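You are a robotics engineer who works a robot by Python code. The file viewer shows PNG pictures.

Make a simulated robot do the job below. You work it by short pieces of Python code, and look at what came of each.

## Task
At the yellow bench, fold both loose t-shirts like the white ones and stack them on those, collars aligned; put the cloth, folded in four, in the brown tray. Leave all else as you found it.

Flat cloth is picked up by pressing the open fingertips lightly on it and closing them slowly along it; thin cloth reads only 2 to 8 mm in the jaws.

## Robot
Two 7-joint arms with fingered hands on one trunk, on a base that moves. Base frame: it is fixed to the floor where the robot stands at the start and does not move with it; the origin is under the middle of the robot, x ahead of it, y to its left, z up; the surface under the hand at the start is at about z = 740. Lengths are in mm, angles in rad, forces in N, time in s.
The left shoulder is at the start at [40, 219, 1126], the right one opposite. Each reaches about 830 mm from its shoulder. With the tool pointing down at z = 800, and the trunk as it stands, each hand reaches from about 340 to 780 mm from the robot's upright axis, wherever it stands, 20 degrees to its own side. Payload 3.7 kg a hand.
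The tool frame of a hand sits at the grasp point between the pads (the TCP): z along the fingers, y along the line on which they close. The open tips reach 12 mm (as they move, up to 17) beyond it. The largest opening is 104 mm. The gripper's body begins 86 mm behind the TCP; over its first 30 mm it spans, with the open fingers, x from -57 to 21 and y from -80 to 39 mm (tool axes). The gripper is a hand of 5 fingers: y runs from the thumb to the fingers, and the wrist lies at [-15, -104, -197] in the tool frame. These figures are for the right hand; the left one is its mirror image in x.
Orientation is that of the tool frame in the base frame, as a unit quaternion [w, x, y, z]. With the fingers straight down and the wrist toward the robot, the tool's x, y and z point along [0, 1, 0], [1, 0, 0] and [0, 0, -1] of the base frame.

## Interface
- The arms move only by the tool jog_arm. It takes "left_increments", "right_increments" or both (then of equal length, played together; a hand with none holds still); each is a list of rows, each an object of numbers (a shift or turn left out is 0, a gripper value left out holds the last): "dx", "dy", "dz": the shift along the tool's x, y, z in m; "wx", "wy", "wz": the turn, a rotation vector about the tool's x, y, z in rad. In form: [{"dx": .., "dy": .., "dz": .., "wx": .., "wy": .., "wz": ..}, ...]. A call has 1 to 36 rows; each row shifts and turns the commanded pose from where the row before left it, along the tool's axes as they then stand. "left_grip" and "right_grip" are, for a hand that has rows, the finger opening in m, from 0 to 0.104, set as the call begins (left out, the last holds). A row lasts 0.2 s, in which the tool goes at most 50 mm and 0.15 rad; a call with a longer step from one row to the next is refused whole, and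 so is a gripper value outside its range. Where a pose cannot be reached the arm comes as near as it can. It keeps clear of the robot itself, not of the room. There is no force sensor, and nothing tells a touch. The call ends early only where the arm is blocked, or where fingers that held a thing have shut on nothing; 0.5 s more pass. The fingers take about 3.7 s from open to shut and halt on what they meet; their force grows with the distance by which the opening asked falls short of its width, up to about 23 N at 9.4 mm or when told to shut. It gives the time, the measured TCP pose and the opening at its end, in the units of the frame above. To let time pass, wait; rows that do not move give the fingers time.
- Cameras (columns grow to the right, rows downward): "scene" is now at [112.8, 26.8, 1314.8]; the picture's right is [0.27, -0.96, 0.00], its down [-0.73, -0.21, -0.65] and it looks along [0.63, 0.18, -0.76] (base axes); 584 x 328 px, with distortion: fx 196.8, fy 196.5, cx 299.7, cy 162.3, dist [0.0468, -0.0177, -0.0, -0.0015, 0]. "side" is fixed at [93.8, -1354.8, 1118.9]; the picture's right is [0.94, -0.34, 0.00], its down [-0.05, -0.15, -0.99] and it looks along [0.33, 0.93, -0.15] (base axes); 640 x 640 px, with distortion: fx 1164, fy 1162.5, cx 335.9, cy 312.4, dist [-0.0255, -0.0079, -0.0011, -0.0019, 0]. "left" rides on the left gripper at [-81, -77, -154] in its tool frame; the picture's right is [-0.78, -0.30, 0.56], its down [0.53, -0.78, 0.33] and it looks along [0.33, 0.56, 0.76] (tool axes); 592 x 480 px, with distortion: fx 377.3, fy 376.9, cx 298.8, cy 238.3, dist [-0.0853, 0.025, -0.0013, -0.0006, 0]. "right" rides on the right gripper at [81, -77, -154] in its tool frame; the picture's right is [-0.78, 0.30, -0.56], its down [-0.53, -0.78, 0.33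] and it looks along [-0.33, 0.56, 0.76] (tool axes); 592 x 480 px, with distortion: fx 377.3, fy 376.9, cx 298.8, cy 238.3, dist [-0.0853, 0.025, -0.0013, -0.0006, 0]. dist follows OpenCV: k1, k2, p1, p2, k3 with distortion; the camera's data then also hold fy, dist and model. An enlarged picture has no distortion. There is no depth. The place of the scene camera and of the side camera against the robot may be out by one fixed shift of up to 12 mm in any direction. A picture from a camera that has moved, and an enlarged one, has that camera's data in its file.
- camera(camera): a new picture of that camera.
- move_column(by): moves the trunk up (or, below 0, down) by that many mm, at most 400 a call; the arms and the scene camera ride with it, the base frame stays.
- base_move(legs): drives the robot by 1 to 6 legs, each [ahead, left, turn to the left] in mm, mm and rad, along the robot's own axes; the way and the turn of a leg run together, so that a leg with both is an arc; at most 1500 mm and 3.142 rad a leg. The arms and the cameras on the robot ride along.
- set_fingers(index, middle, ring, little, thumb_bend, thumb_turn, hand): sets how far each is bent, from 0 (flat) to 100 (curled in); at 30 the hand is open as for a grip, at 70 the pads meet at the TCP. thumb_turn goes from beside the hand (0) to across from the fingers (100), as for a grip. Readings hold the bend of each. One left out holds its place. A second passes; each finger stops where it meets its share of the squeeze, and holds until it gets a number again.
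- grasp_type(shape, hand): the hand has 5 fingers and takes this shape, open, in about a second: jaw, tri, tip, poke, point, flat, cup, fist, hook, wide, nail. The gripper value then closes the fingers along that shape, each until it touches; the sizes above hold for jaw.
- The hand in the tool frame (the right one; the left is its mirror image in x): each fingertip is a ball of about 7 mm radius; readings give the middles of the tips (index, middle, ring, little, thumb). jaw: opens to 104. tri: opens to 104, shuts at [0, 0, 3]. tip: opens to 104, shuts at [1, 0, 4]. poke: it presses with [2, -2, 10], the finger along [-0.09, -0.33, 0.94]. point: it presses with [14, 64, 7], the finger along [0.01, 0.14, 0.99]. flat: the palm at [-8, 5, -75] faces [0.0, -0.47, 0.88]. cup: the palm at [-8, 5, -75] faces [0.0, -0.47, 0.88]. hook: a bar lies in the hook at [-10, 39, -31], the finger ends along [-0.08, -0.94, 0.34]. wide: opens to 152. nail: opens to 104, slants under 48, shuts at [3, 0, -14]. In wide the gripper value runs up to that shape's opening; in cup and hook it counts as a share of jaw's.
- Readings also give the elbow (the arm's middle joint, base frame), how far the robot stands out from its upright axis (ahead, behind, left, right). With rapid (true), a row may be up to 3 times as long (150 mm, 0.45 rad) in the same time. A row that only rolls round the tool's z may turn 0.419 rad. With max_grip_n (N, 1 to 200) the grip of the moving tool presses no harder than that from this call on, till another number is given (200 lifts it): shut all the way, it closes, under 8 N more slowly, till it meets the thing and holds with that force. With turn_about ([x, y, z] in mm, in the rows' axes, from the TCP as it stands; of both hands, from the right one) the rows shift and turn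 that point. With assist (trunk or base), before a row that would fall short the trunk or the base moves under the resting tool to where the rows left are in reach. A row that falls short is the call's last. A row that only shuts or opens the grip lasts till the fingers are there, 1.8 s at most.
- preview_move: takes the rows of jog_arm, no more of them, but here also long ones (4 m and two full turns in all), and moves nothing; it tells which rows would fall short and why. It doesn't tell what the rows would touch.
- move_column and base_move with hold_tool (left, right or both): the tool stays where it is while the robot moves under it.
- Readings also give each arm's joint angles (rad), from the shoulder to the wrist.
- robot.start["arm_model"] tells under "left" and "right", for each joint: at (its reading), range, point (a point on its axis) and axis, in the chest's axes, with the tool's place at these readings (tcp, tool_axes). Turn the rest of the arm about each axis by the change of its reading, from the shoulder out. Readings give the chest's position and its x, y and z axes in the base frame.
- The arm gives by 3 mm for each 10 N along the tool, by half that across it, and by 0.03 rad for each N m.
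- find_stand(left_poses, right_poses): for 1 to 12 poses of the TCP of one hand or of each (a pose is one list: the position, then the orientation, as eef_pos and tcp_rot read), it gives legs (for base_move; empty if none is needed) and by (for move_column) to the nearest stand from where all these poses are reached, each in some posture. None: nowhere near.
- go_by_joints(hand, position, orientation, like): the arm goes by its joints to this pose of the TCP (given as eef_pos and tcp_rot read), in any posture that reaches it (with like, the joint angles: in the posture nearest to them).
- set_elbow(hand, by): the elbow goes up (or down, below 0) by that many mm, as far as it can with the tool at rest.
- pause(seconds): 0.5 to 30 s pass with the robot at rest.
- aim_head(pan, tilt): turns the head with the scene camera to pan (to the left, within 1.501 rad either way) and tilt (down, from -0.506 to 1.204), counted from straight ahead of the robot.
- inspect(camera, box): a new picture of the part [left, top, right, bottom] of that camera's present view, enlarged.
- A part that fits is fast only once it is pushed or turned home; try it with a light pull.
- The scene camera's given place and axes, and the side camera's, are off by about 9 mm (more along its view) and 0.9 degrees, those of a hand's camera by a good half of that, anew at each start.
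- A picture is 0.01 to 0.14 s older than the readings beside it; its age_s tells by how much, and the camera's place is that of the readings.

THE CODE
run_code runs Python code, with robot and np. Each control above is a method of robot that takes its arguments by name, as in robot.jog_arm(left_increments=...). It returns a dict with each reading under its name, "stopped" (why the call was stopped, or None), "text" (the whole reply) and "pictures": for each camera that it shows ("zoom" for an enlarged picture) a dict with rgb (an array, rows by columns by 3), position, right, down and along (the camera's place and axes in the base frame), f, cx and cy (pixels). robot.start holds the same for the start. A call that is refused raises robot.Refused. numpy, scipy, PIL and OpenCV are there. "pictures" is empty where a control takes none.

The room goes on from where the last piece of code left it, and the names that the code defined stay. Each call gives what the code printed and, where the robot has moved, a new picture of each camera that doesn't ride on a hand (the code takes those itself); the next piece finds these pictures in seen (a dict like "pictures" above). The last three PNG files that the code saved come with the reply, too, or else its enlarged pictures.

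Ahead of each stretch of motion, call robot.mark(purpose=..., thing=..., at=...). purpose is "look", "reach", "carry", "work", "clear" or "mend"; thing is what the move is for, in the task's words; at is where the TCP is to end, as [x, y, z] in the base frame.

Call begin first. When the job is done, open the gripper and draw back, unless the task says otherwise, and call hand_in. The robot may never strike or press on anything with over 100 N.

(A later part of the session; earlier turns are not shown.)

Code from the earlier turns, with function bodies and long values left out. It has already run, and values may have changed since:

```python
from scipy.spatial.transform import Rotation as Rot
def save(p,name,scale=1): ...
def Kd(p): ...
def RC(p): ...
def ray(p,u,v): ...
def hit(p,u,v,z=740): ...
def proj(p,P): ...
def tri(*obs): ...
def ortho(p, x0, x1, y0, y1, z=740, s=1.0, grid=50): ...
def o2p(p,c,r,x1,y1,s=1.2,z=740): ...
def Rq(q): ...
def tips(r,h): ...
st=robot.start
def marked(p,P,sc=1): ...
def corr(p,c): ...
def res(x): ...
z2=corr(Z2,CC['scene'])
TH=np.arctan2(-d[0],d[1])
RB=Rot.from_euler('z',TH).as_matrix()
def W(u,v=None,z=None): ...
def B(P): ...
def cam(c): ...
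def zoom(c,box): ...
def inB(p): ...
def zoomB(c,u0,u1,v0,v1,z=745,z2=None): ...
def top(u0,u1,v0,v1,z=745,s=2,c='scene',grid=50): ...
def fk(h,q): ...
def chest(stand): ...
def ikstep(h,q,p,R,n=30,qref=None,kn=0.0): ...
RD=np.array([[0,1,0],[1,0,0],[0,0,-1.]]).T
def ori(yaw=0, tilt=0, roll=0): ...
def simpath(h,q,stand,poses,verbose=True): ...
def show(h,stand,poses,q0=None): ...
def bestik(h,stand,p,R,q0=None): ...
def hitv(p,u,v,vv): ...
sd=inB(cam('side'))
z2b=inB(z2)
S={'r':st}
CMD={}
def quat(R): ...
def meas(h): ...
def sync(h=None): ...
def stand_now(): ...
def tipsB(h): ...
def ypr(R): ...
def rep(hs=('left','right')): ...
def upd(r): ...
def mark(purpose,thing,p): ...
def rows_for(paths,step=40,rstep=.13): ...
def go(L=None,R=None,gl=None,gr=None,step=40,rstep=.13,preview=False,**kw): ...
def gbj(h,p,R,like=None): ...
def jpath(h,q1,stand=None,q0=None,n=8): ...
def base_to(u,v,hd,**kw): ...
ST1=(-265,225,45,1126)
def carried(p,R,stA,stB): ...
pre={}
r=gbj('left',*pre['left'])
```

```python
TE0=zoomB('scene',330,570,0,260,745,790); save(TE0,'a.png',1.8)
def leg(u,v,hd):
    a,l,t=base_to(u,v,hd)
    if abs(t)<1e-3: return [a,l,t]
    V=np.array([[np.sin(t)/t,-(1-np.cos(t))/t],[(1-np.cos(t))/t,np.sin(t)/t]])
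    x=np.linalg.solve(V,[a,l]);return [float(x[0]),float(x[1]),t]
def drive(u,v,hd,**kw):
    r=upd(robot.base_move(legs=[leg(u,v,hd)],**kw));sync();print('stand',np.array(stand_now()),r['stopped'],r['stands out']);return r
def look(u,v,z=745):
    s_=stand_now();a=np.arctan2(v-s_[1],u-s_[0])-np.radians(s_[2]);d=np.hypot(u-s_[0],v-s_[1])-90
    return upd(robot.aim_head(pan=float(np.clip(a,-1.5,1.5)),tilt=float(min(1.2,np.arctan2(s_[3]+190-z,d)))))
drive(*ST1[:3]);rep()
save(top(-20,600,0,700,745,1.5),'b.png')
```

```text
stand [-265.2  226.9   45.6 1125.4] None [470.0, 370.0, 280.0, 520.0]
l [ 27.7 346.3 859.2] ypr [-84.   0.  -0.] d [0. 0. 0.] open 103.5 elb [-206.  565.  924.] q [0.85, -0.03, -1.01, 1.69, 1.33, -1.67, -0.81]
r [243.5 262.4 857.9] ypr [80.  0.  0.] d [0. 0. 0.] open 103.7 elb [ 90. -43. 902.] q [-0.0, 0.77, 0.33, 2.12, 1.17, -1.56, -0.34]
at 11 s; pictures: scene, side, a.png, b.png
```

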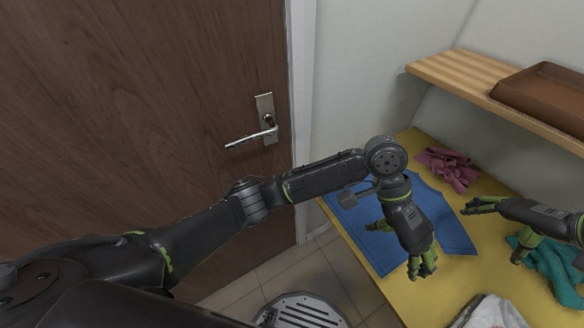

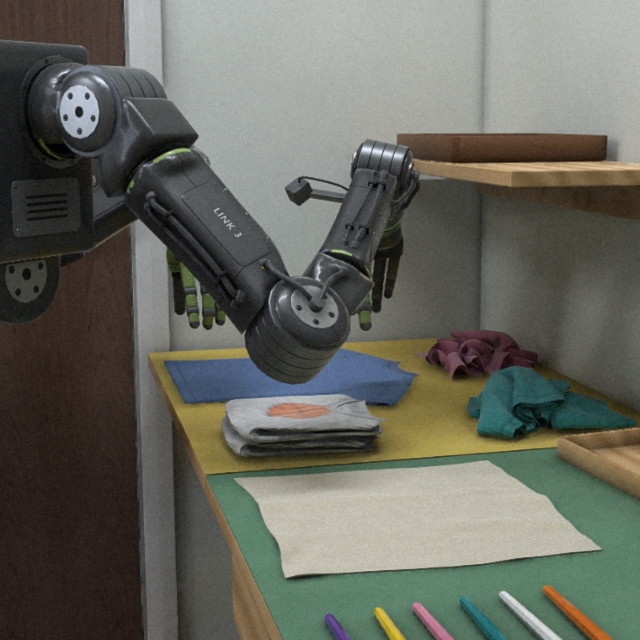

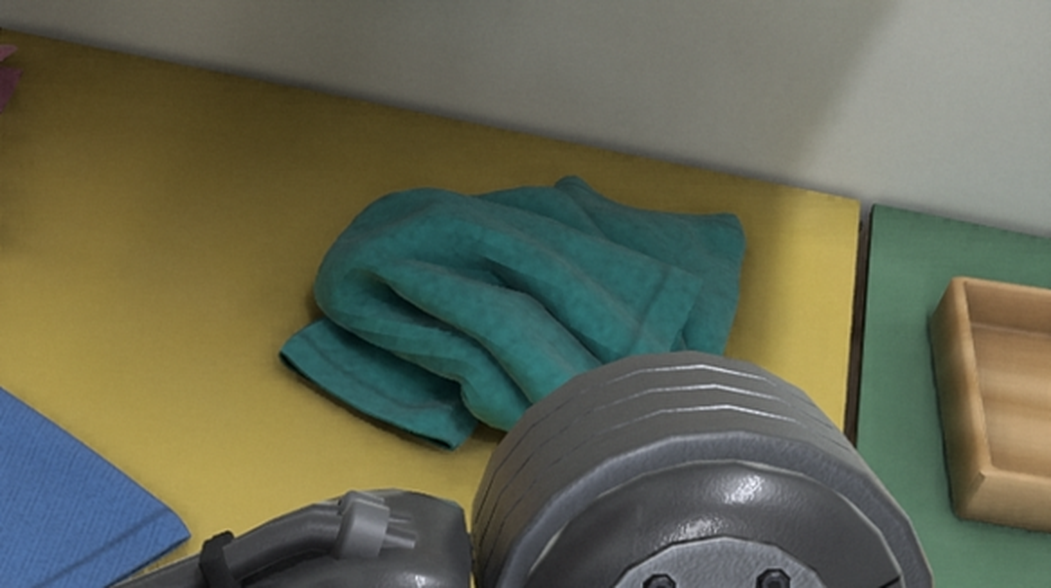

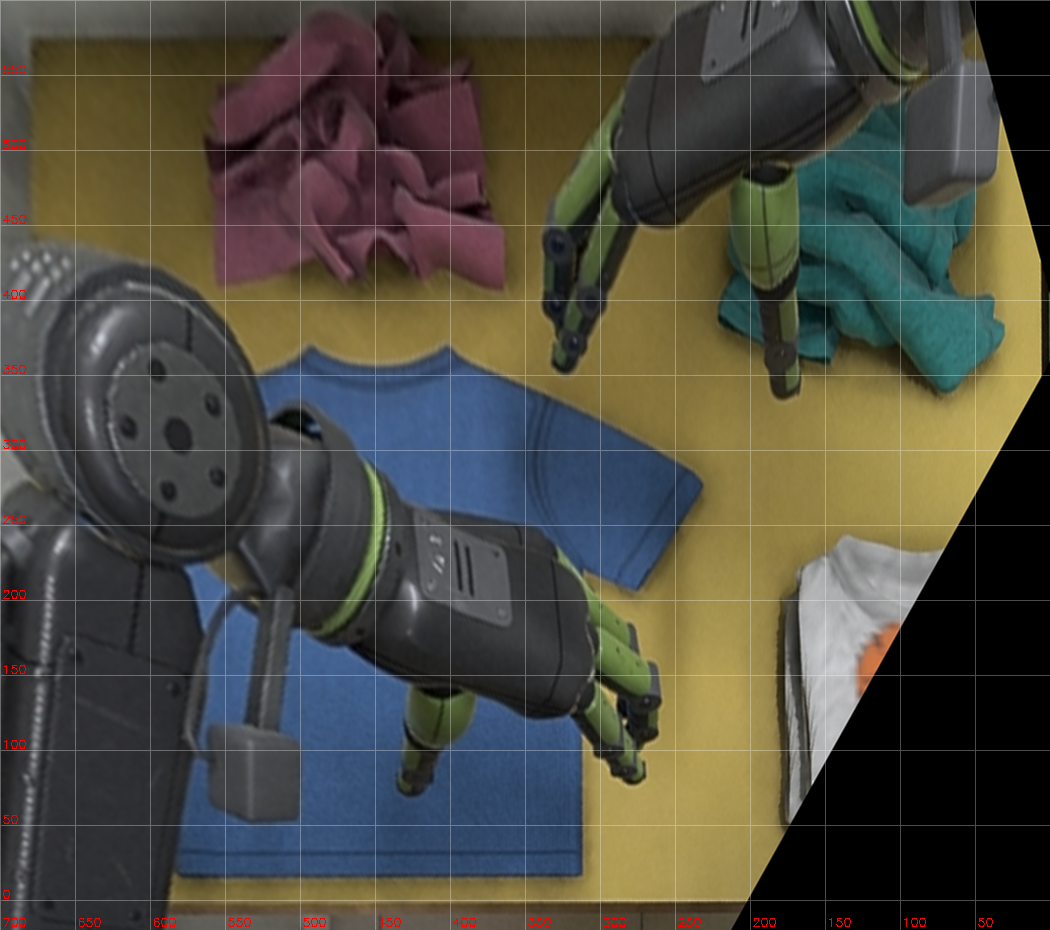

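```python
look(200,420)
mark('reach','blue t-shirt',(250,272,768))
go(L=[((34,329,800),ori(-90)),((34,329,770),)],R=[((250,272,800),ori(80)),((250,272,770),)],gl=34,gr=40,step=[15,10])
rep()
for h in('left','right'):print(S['r'][h+'_fingertips']);print(tipsB(h))
def hz(h,box=None):
    return inB(zoom(h,box or ([230,150,480,400] if h=='left' else [112,150,362,400])))
def handviews(name='a.png',box=None):
    a=hz('left');b=hz('right');save(np.hstack([a['rgb'],b['rgb']]),name);return a,b
def sideview(u0,u1,v0,v1,z0=741,z1=820,name='b.png',sc=1.4):
    p=zoomB('side',u0,u1,v0,v1,z0,z1);save(p,name,sc);return p
handviews();sideview(0,300,300,320)
save(np.hstack([ortho(inB(cam('left')),-20,150,260,430,745,3),ortho(inB(cam('right')),170,340,200,370,745,3)]),'c.png')
```

```text
l [ 33.8 328.9 769.8] ypr [-90.  -0.  -0.] d [-0.2 -0.1 -0.2] open 33.1 elb [-211.  563.  917.] q [0.83, -0.02, -1.23, 1.52, 1.34, -1.46, -1.03]
r [248.9 272.  771.9] ypr [80.  0. -0.] d [-1.1  0.   1.9] open 40.0 elb [ 55. -40. 877.] q [-0.09, 0.66, 0.24, 1.99, 1.03, -1.37, -0.49]
[[-5.5, 24.2, 3.6], [10.6, 24.4, 4.7], [27.8, 25.3, 0.2], [41.5, 26.6, -12.0], [0.0, -25.2, 3.2]]
[[ 28.2 304.8 766.1]
 [ 44.3 304.5 764.9]
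 [ 61.5 303.5 769.4]
 [ 75.2 302.1 781.5]
 [ 33.9 354.1 766.7]]
[[6.2, 26.6, 3.4], [-10.4, 27.7, 3.9], [-26.9, 28.3, 0.1], [-41.7, 29.9, -12.6], [-0.3, -27.8, 2.5]]
[[247.5 299.3 768.7]
 [264.1 297.5 768.2]
 [280.4 295.2 772. ]
 [295.2 294.1 784.7]
 [244.4 244.6 769.2]]
at 15 s; pictures: scene, side, a.png, b.png, c.png
```

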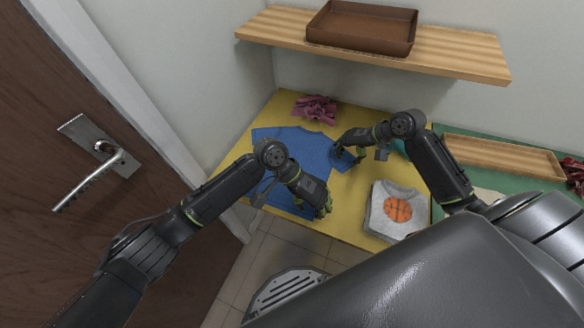

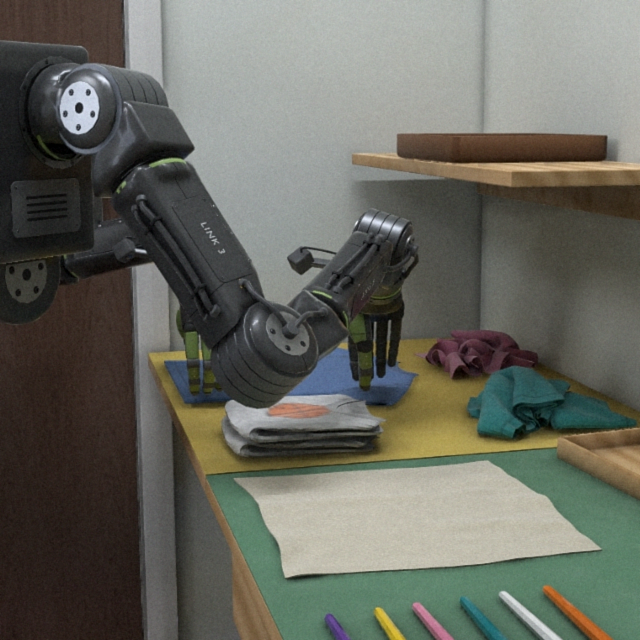

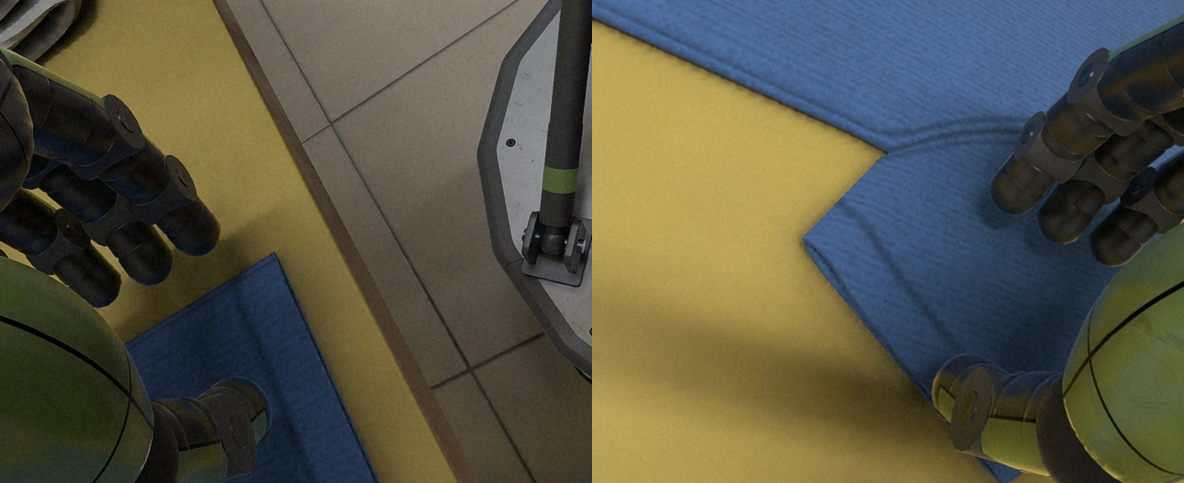

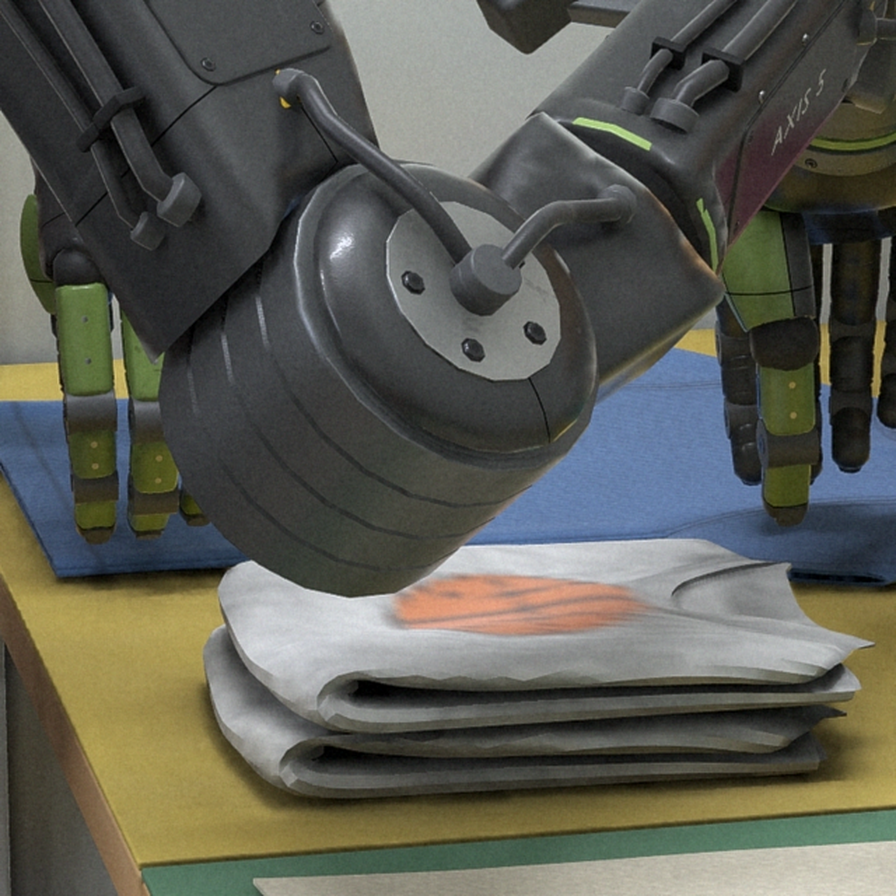

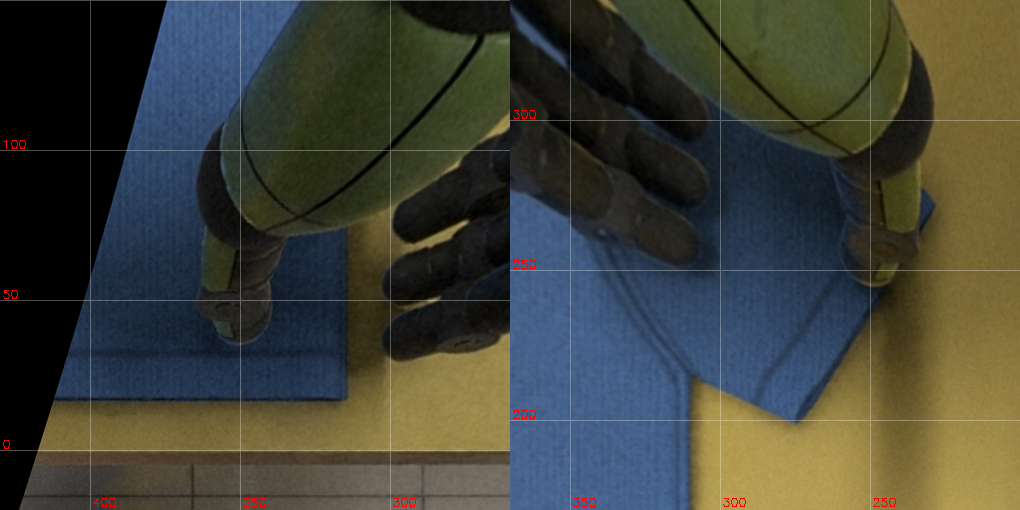

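```python
upd(robot.set_elbow(hand='right',by=60));rep(['right'])
for z in(757,754,751):
    go(L=[((34,331,z),)],R=[((250,274,z),)],step=7)
    print(z,[ (meas(h)[0]-CMD[h][0],tipsB(h)[[0,1,4],2],S['r'][h+'_opening']) for h in('left','right')])
handviews();sideview(0,300,300,320)
```

```text
r [248.7 272.2 771. ] ypr [80.  0.  0.] d [-1.3  0.2  1. ] open 40.0 elb [ 93. -83. 936.] q [-0.15, 0.93, 0.07, 1.98, 1.15, -1.11, -0.34]
757 [(array([-0.4,  0.3,  0.7]), array([754. , 752.8, 754.6]), 32.9), (array([-1.1,  0.1,  2.2]), array([755.8, 755.4, 756.6]), 40.0)]
754 [(array([-0.2, -0.6,  1.6]), array([751.9, 750.8, 752.6]), 33.1), (array([-1.7,  0.1,  1.3]), array([751.9, 751.5, 752.7]), 40.0)]
751 [(array([ 0. , -0.5,  4.2]), array([751.3, 750.3, 752.3]), 33.6), (array([-1.3, -0.2,  1.7]), array([749.3, 748.9, 750.1]), 40.0)]
at 18 s; pictures: scene, side, a.png, b.png
```

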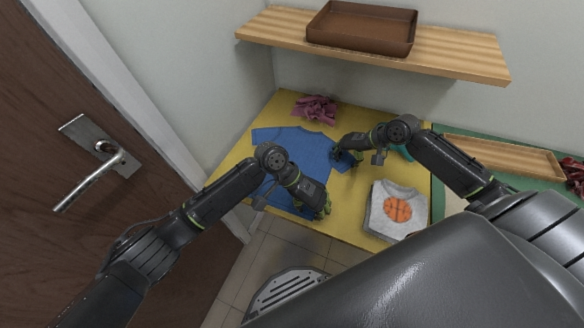

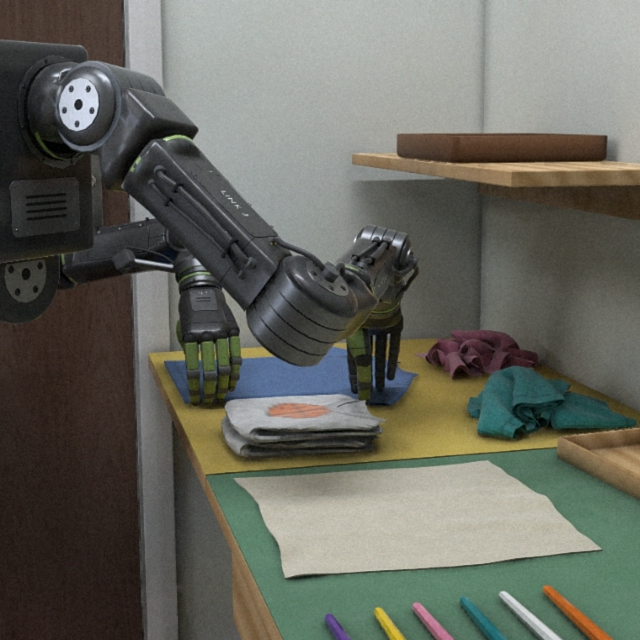

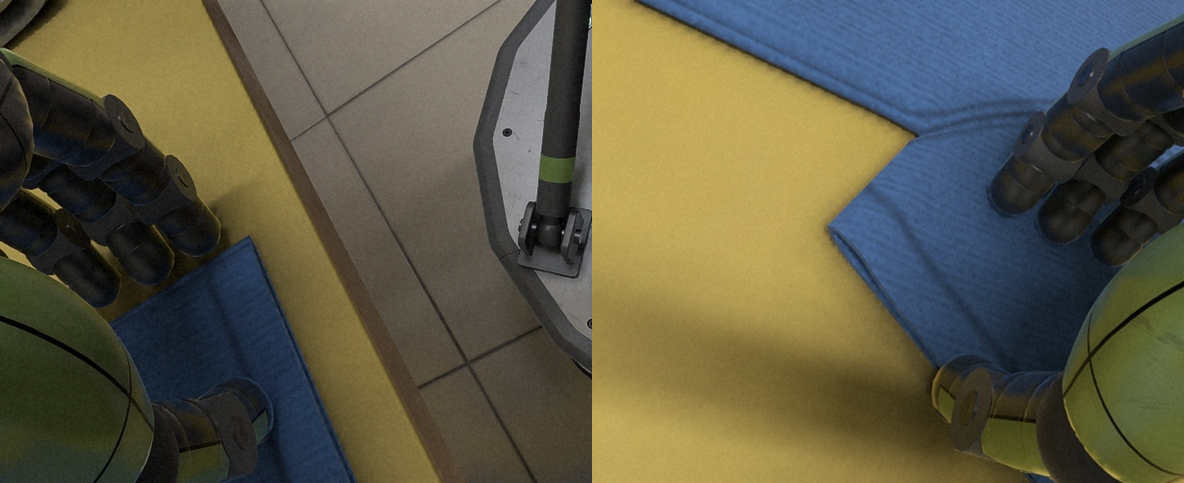

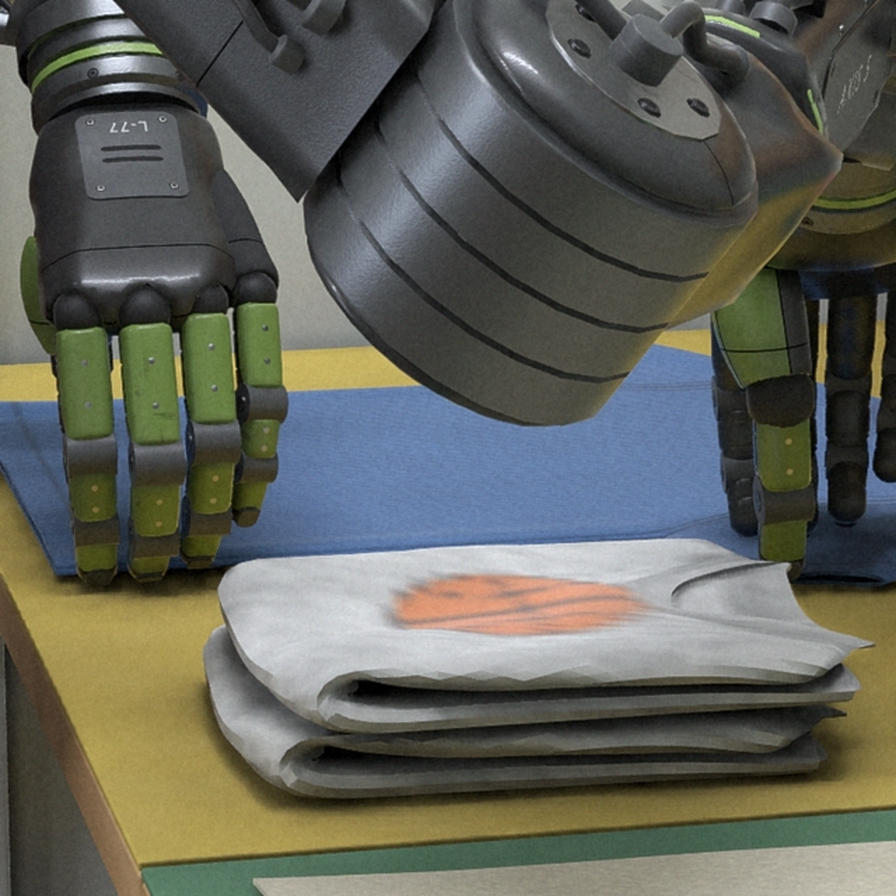

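```python
go(L=[((34,331,753),)],R=[((250,274,748),)],step=7)
print([ (meas(h)[0]-CMD[h][0],tipsB(h)[[0,1,4],2],S['r'][h+'_opening']) for h in('left','right')])
```

```text
[(array([-0.3, -0.4,  2.3]), array([751.4, 750.4, 752.4]), 33.1), (array([-1. ,  0.1,  3.4]), array([748.1, 747.7, 748.8]), 40.0)]
at 18 s; pictures: scene, side
```

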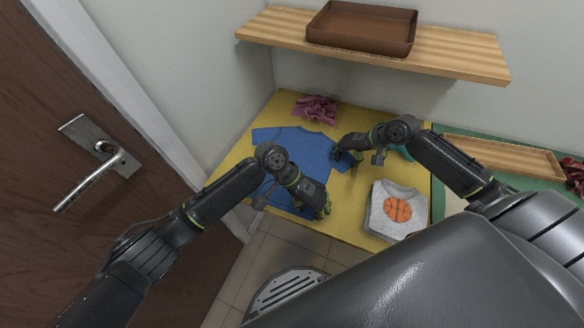

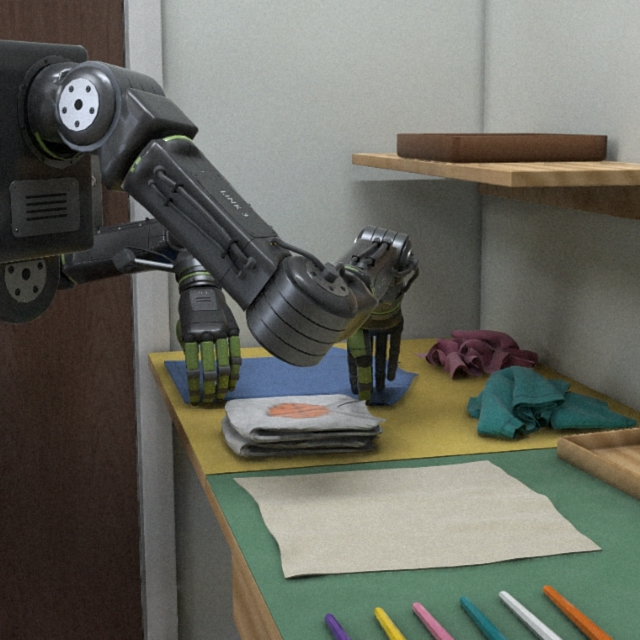

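```python
go(L=[((34,339,753),),((34,339,753),),((34,339,753),)],R=[((251,281,748),)],gl=0,gr=0,step=1.2)
rep();print(S['r']['left_bend'],S['r']['right_bend'],S['r']['time'])
handviews();sideview(0,300,300,320)
```

```text
l [ 34.5 338.3 755.4] ypr [-90.  -0.   0.] d [ 0.5 -0.7  2.4] open 0.0 elb [-216.  565.  914.] q [0.82, -0.0, -1.23, 1.48, 1.34, -1.45, -1.08]
r [249.8 281.3 751.9] ypr [80.  0. -0.] d [-1.2  0.3  3.9] open 0.0 elb [ 90. -73. 926.] q [-0.12, 0.89, 0.01, 1.94, 1.11, -1.08, -0.37]
[70.0, 71.0, 72.0, 72.0, 69.0, 100.0] [70.0, 71.0, 72.0, 72.0, 70.0, 100.0] 20.7
at 21 s; pictures: scene, side, a.png, b.png
```

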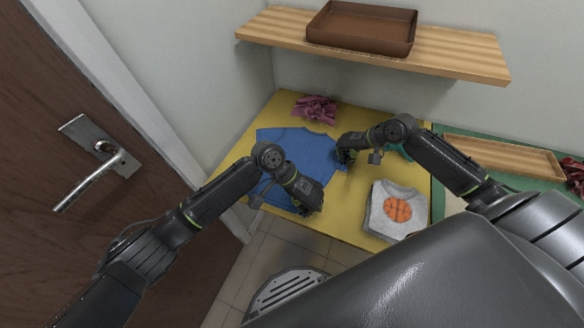

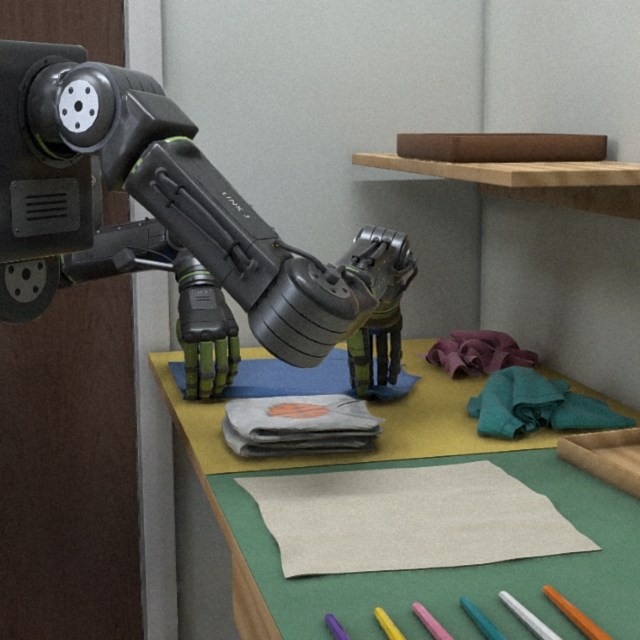

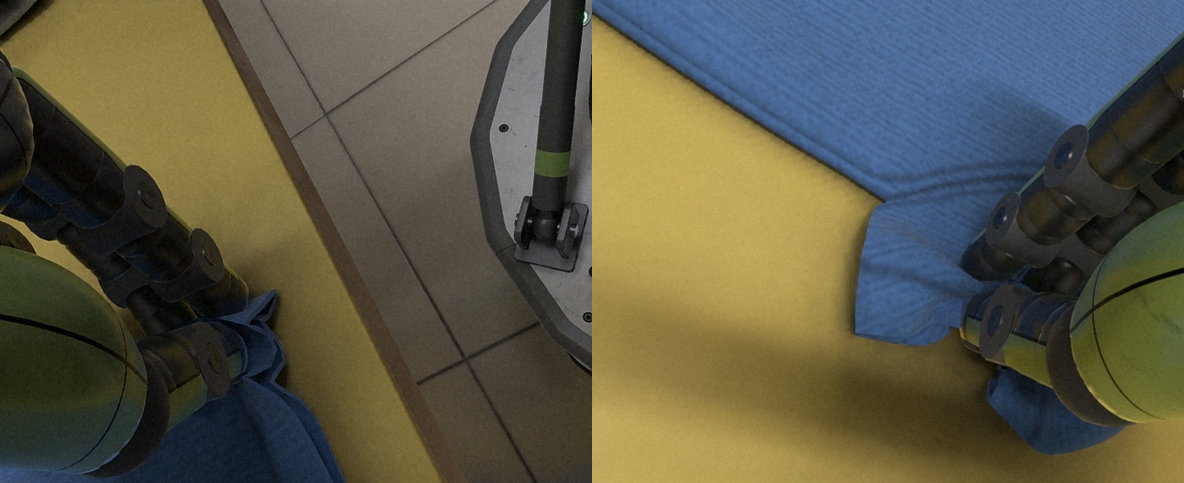

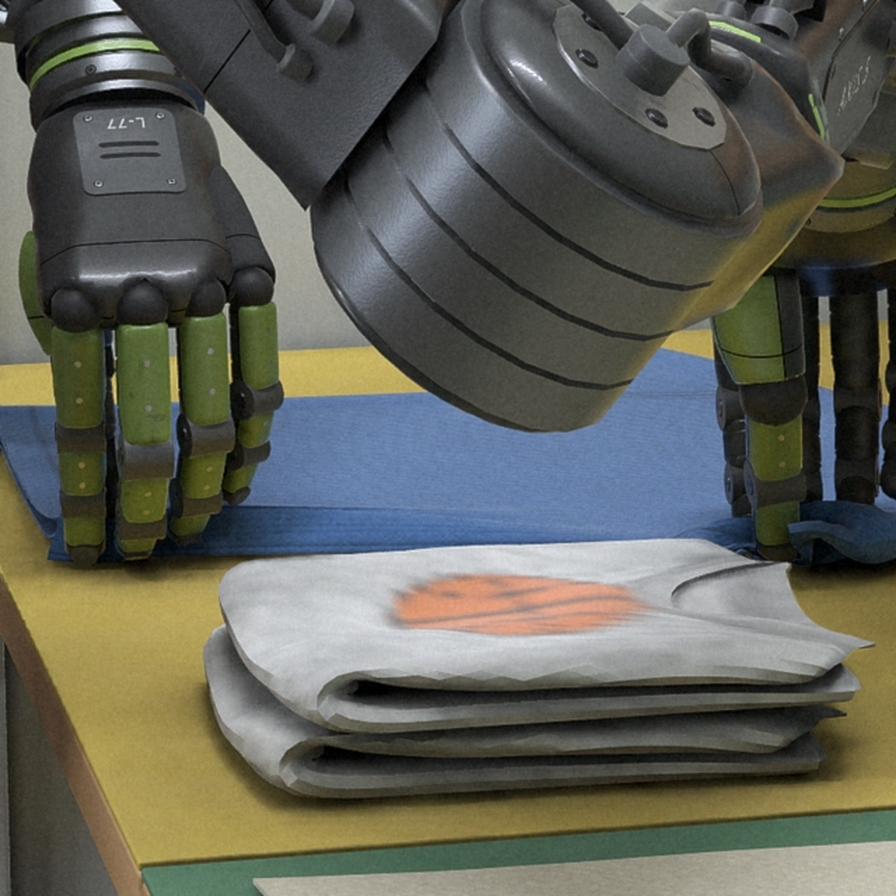

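```python
save(top(-20,400,180,700,745,1.7),'c.png')
mark('work','blue t-shirt',(252,490,765))
go(L=[((34,343,770),),((34,355,784),),((34,372,790),)],R=[((251,290,785),),((251,322,822),),((251,372,838),ori(88))],step=20)
rep()
handviews();save(top(-20,400,180,700,745,1.7),'b.png')
```

```text
l [ 34.2 371.8 790.4] ypr [-90.  -0.  -0.] d [ 0.2 -0.2  0.4] open 0.0 elb [-218.  586.  929.] q [0.88, 0.05, -1.17, 1.53, 1.41, -1.52, -1.07]
r [250.2 371.4 839.3] ypr [88. -0. -0.] d [-0.8 -0.6  1.3] open 0.0 elb [154.  15. 933.] q [0.4, 0.83, -0.25, 1.89, 1.14, -1.36, -0.28]
at 23 s; pictures: scene, side, c.png, a.png, b.png
```

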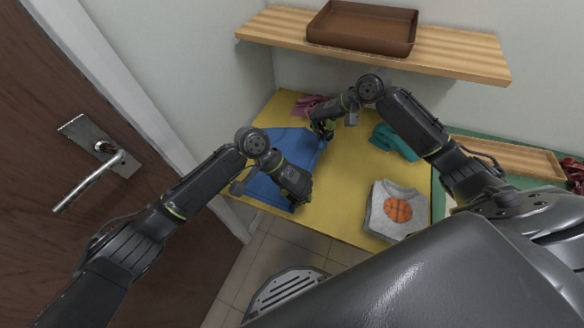

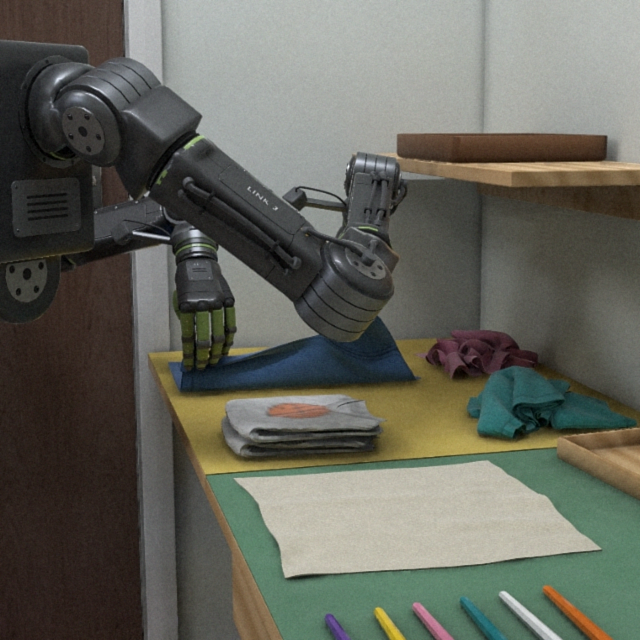

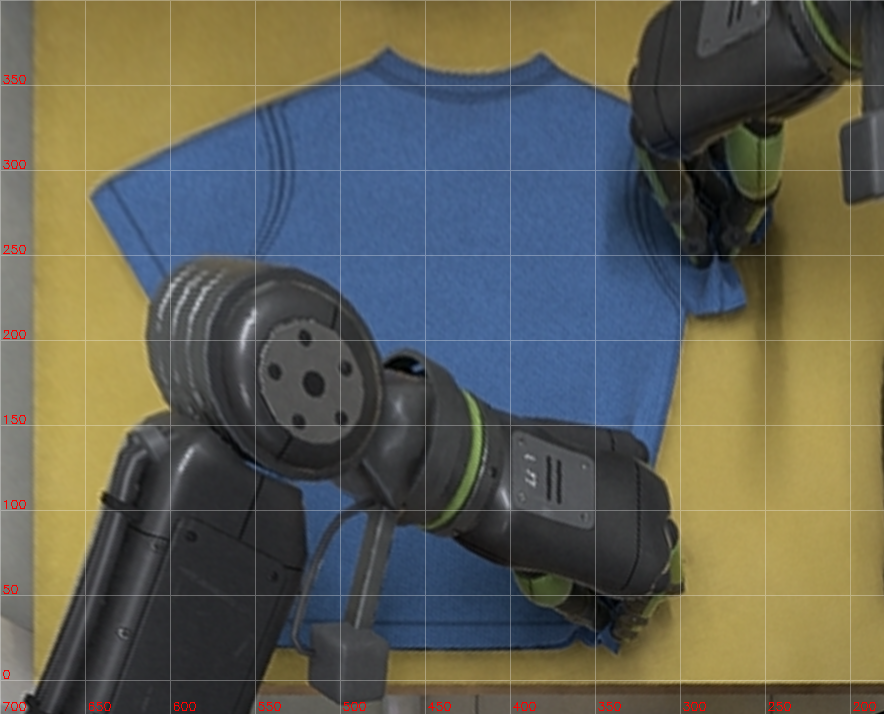

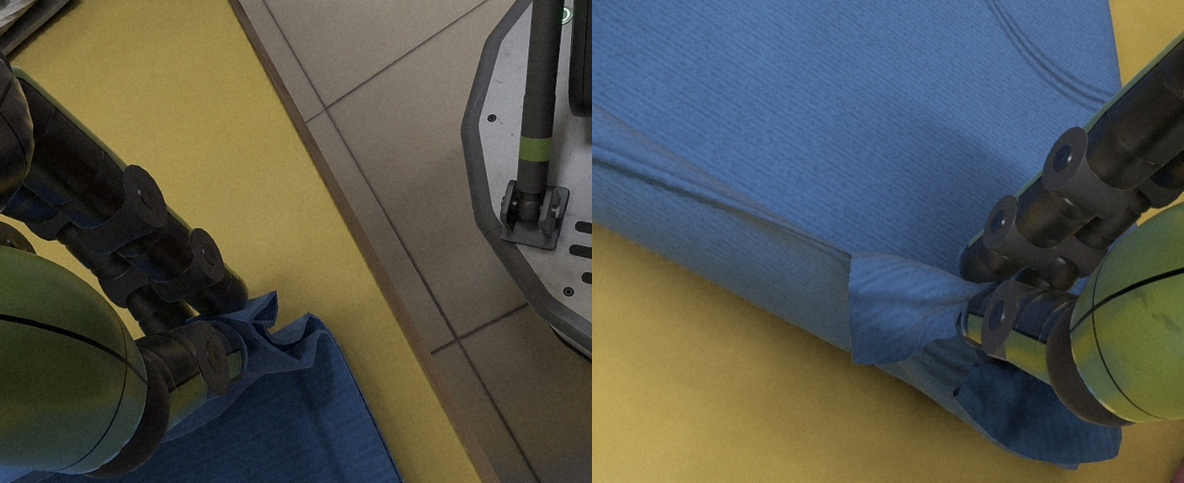

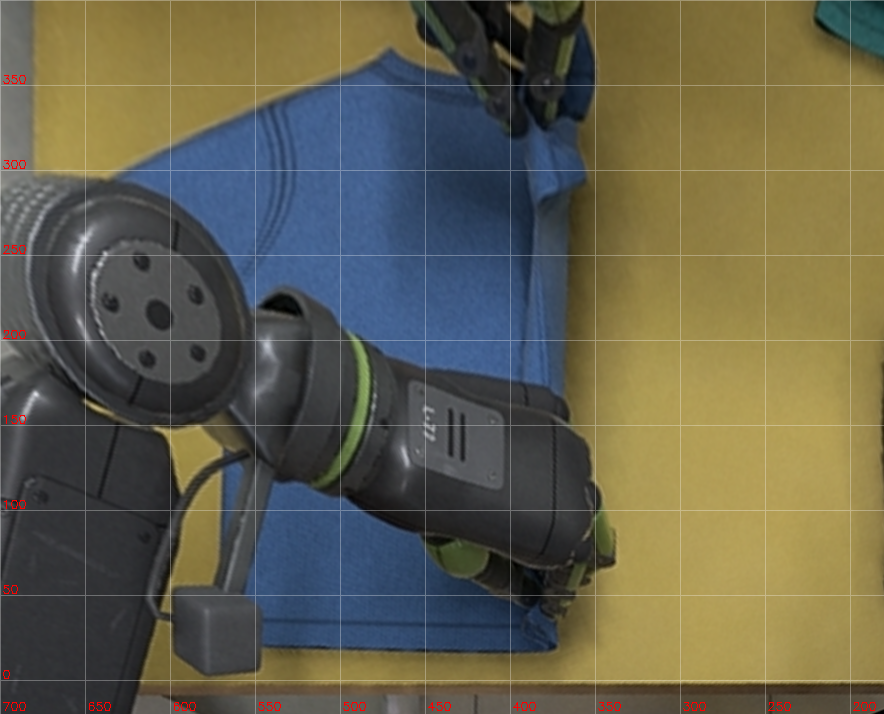

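```python
go(L=[((34,376,782),),((34,380,773),),((34,384,767),)],R=[((251,390,812),),((251,408,786),),((251,422,768),ori(95))],step=15)
rep()
handviews();save(top(-20,400,180,700,745,1.7),'b.png');sideview(0,380,350,400,name='c.png')
```

```text
l [ 33.8 383.7 766.9] ypr [-90.  -0.  -0.] d [-0.2 -0.3 -0.1] open 0.0 elb [-226.  586.  923.] q [0.86, 0.06, -1.18, 1.48, 1.4, -1.5, -1.14]
r [250.4 421.8 769.6] ypr [95.  0. -0.] d [-0.6 -0.2  1.6] open 0.0 elb [144.  60. 909.] q [0.47, 0.68, -0.4, 1.65, 1.1, -1.25, -0.51]
at 25 s; pictures: scene, side, a.png, b.png, c.png
```

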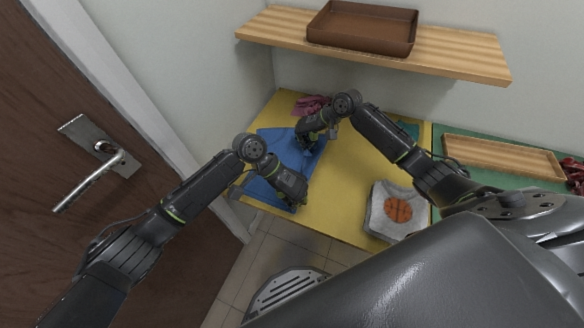

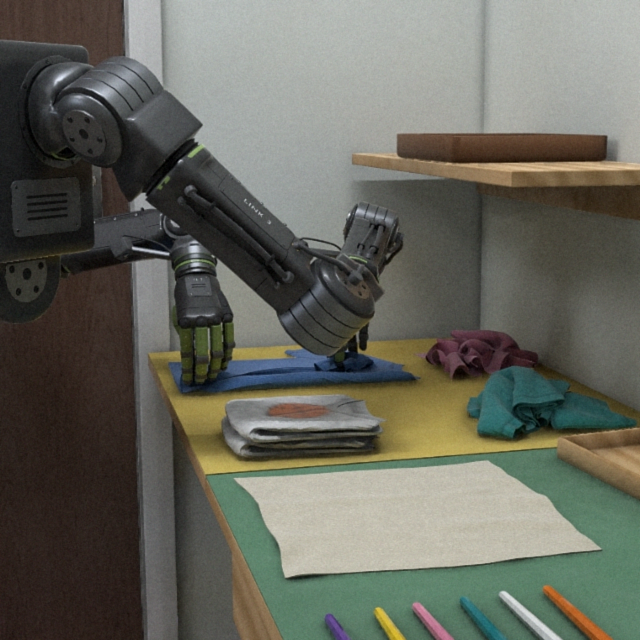

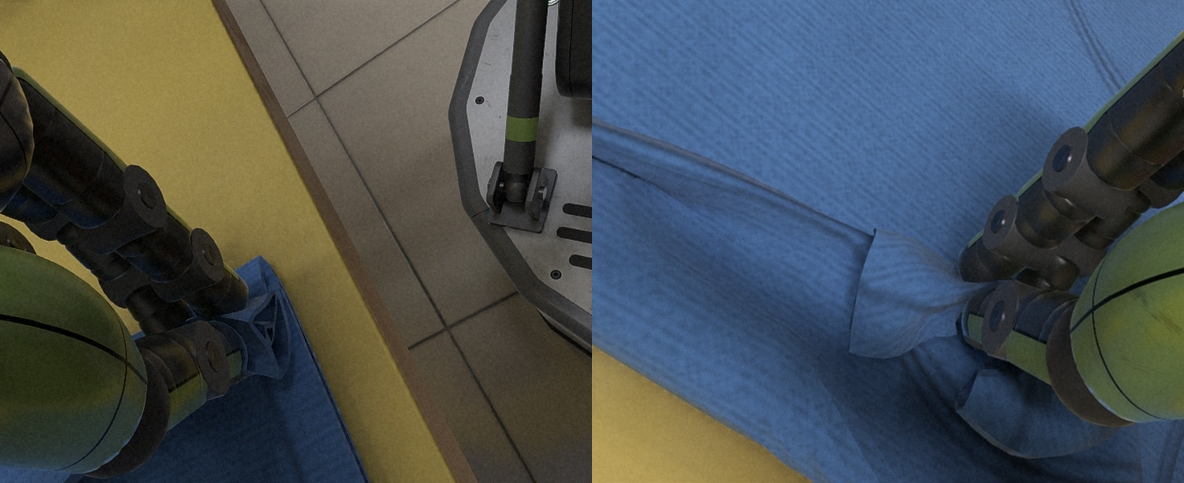

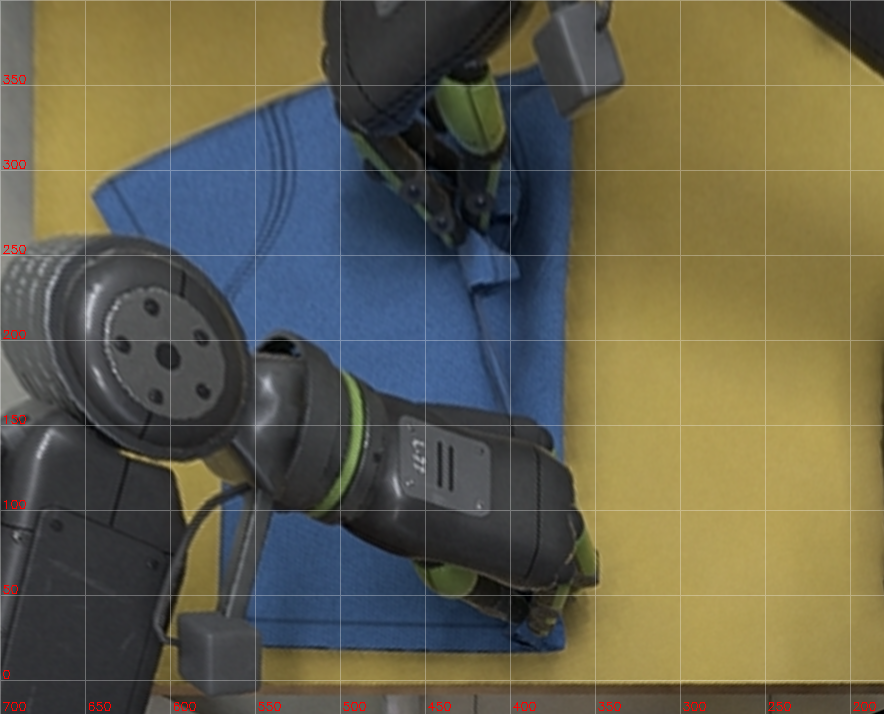

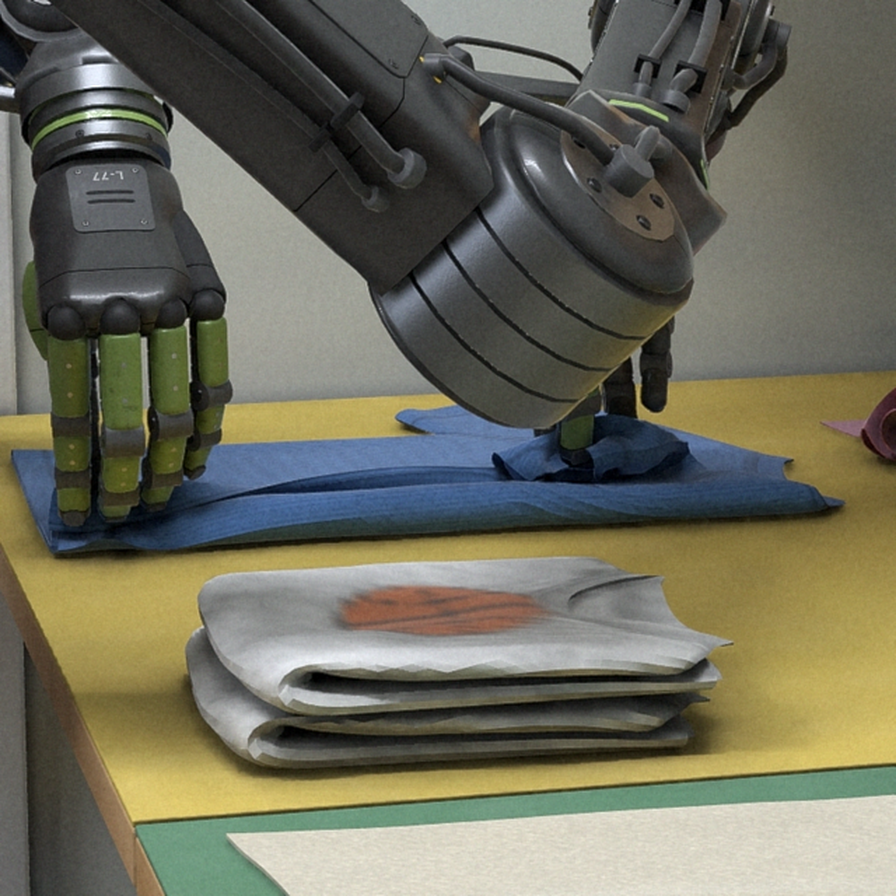

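```python
go(L=[((34,382,767),)],R=[((251,410,768),)],step=8)
go(L=[((34,400,767),)],R=[((250,432,768),)],gl=36,gr=42,step=3)
rep()
handviews();save(top(-20,400,180,700,745,1.7),'b.png');sideview(0,380,350,400,name='c.png')
```

```text
l [ 33.1 399.5 767.4] ypr [-90.  -0.  -0.] d [-0.9 -0.5  0.4] open 36.1 elb [-230.  593.  926.] q [0.86, 0.09, -1.16, 1.47, 1.42, -1.51, -1.17]
r [249.5 432.4 769.2] ypr [95.  0. -0.] d [-0.5  0.4  1.2] open 41.4 elb [145.  70. 908.] q [0.49, 0.65, -0.42, 1.62, 1.08, -1.25, -0.5]
at 28 s; pictures: scene, side, a.png, b.png, c.png
```

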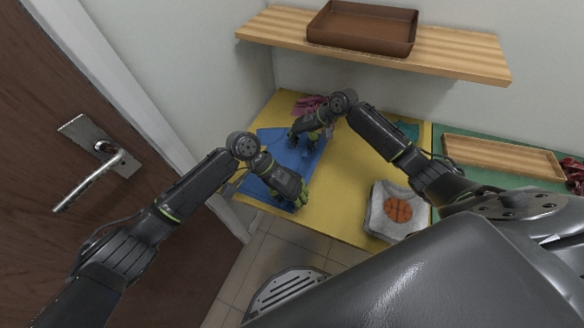

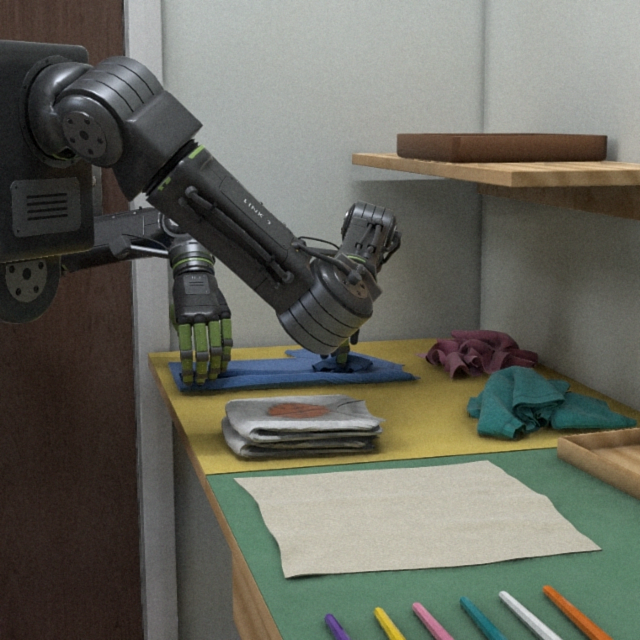

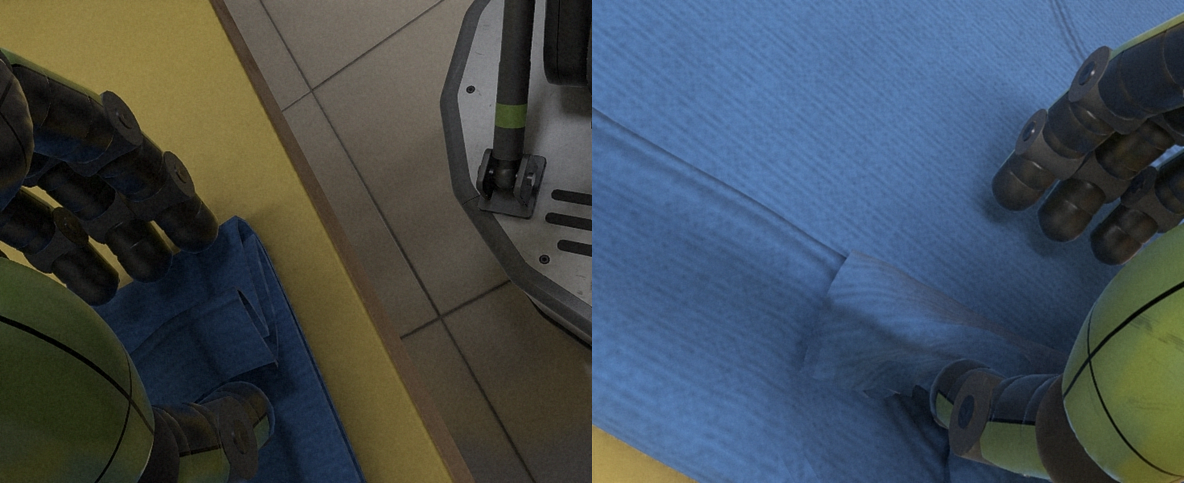

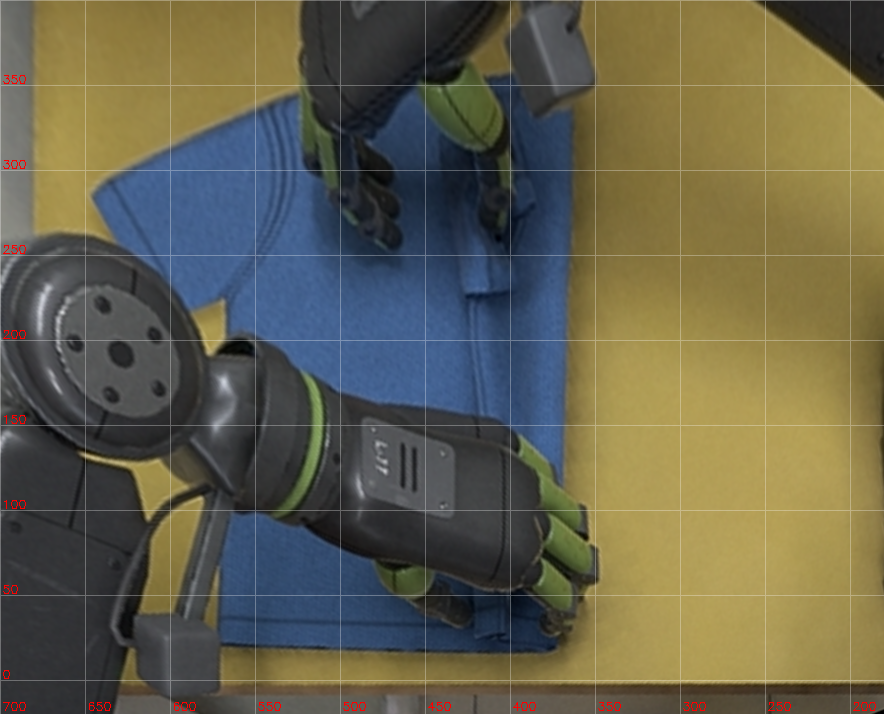

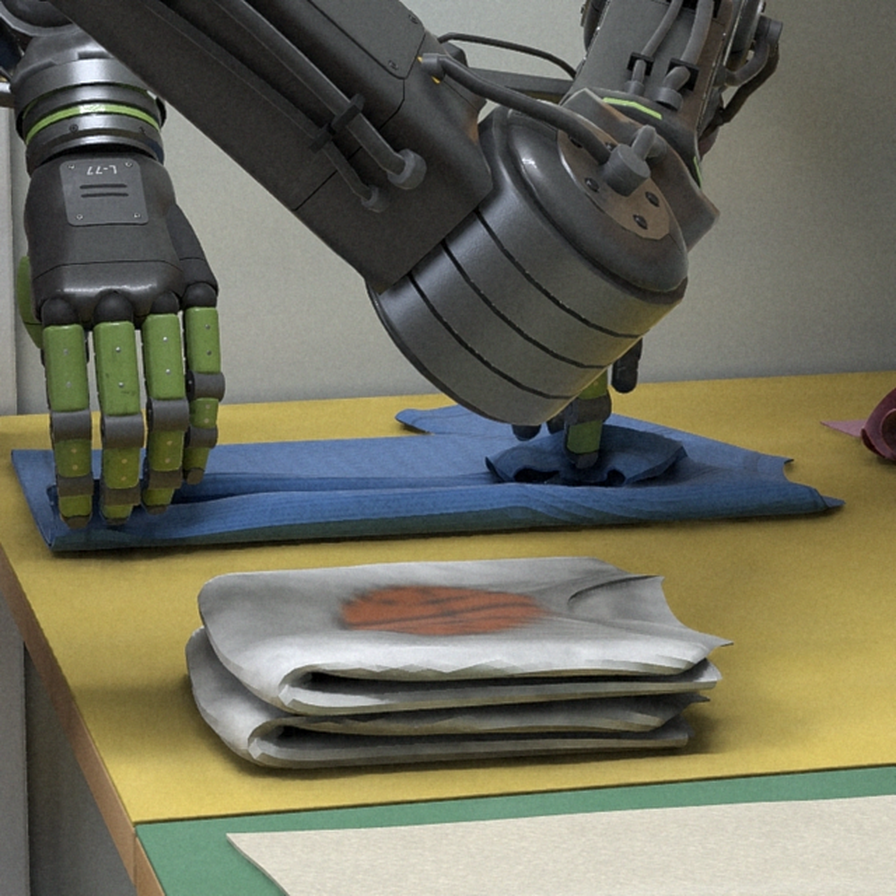

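```python
upd(robot.set_elbow(hand='left',by=-45));rep(['left'])
go(L=[((36,405,764),),((36,450,764),),((36,458,780),)],R=[((250,438,765),),((250,525,765),),((250,535,785),)],step=[8,15,15])
rep()
handviews();save(top(-20,400,180,700,745,1.7),'b.png');sideview(0,380,350,400,name='c.png')
```

```text
l [ 33.8 398.6 767.7] ypr [-90.   0.  -0.] d [-0.2 -1.4  0.7] open 36.1 elb [-233.  535.  884.] q [0.66, -0.04, -0.87, 1.47, 1.14, -1.76, -1.25]
l [ 35.9 457.2 780.2] ypr [-90.  -0.  -0.] d [-0.1 -0.8  0.2] open 36.1 elb [-237.  603.  930.] q [0.87, 0.12, -1.03, 1.4, 1.42, -1.63, -1.29]
r [249.6 534.9 786.4] ypr [95.  0. -0.] d [-0.4 -0.1  1.4] open 41.4 elb [150. 170. 922.] q [0.75, 0.42, -0.54, 1.34, 0.97, -1.26, -0.49]
at 31 s; pictures: scene, side, a.png, b.png, c.png
```

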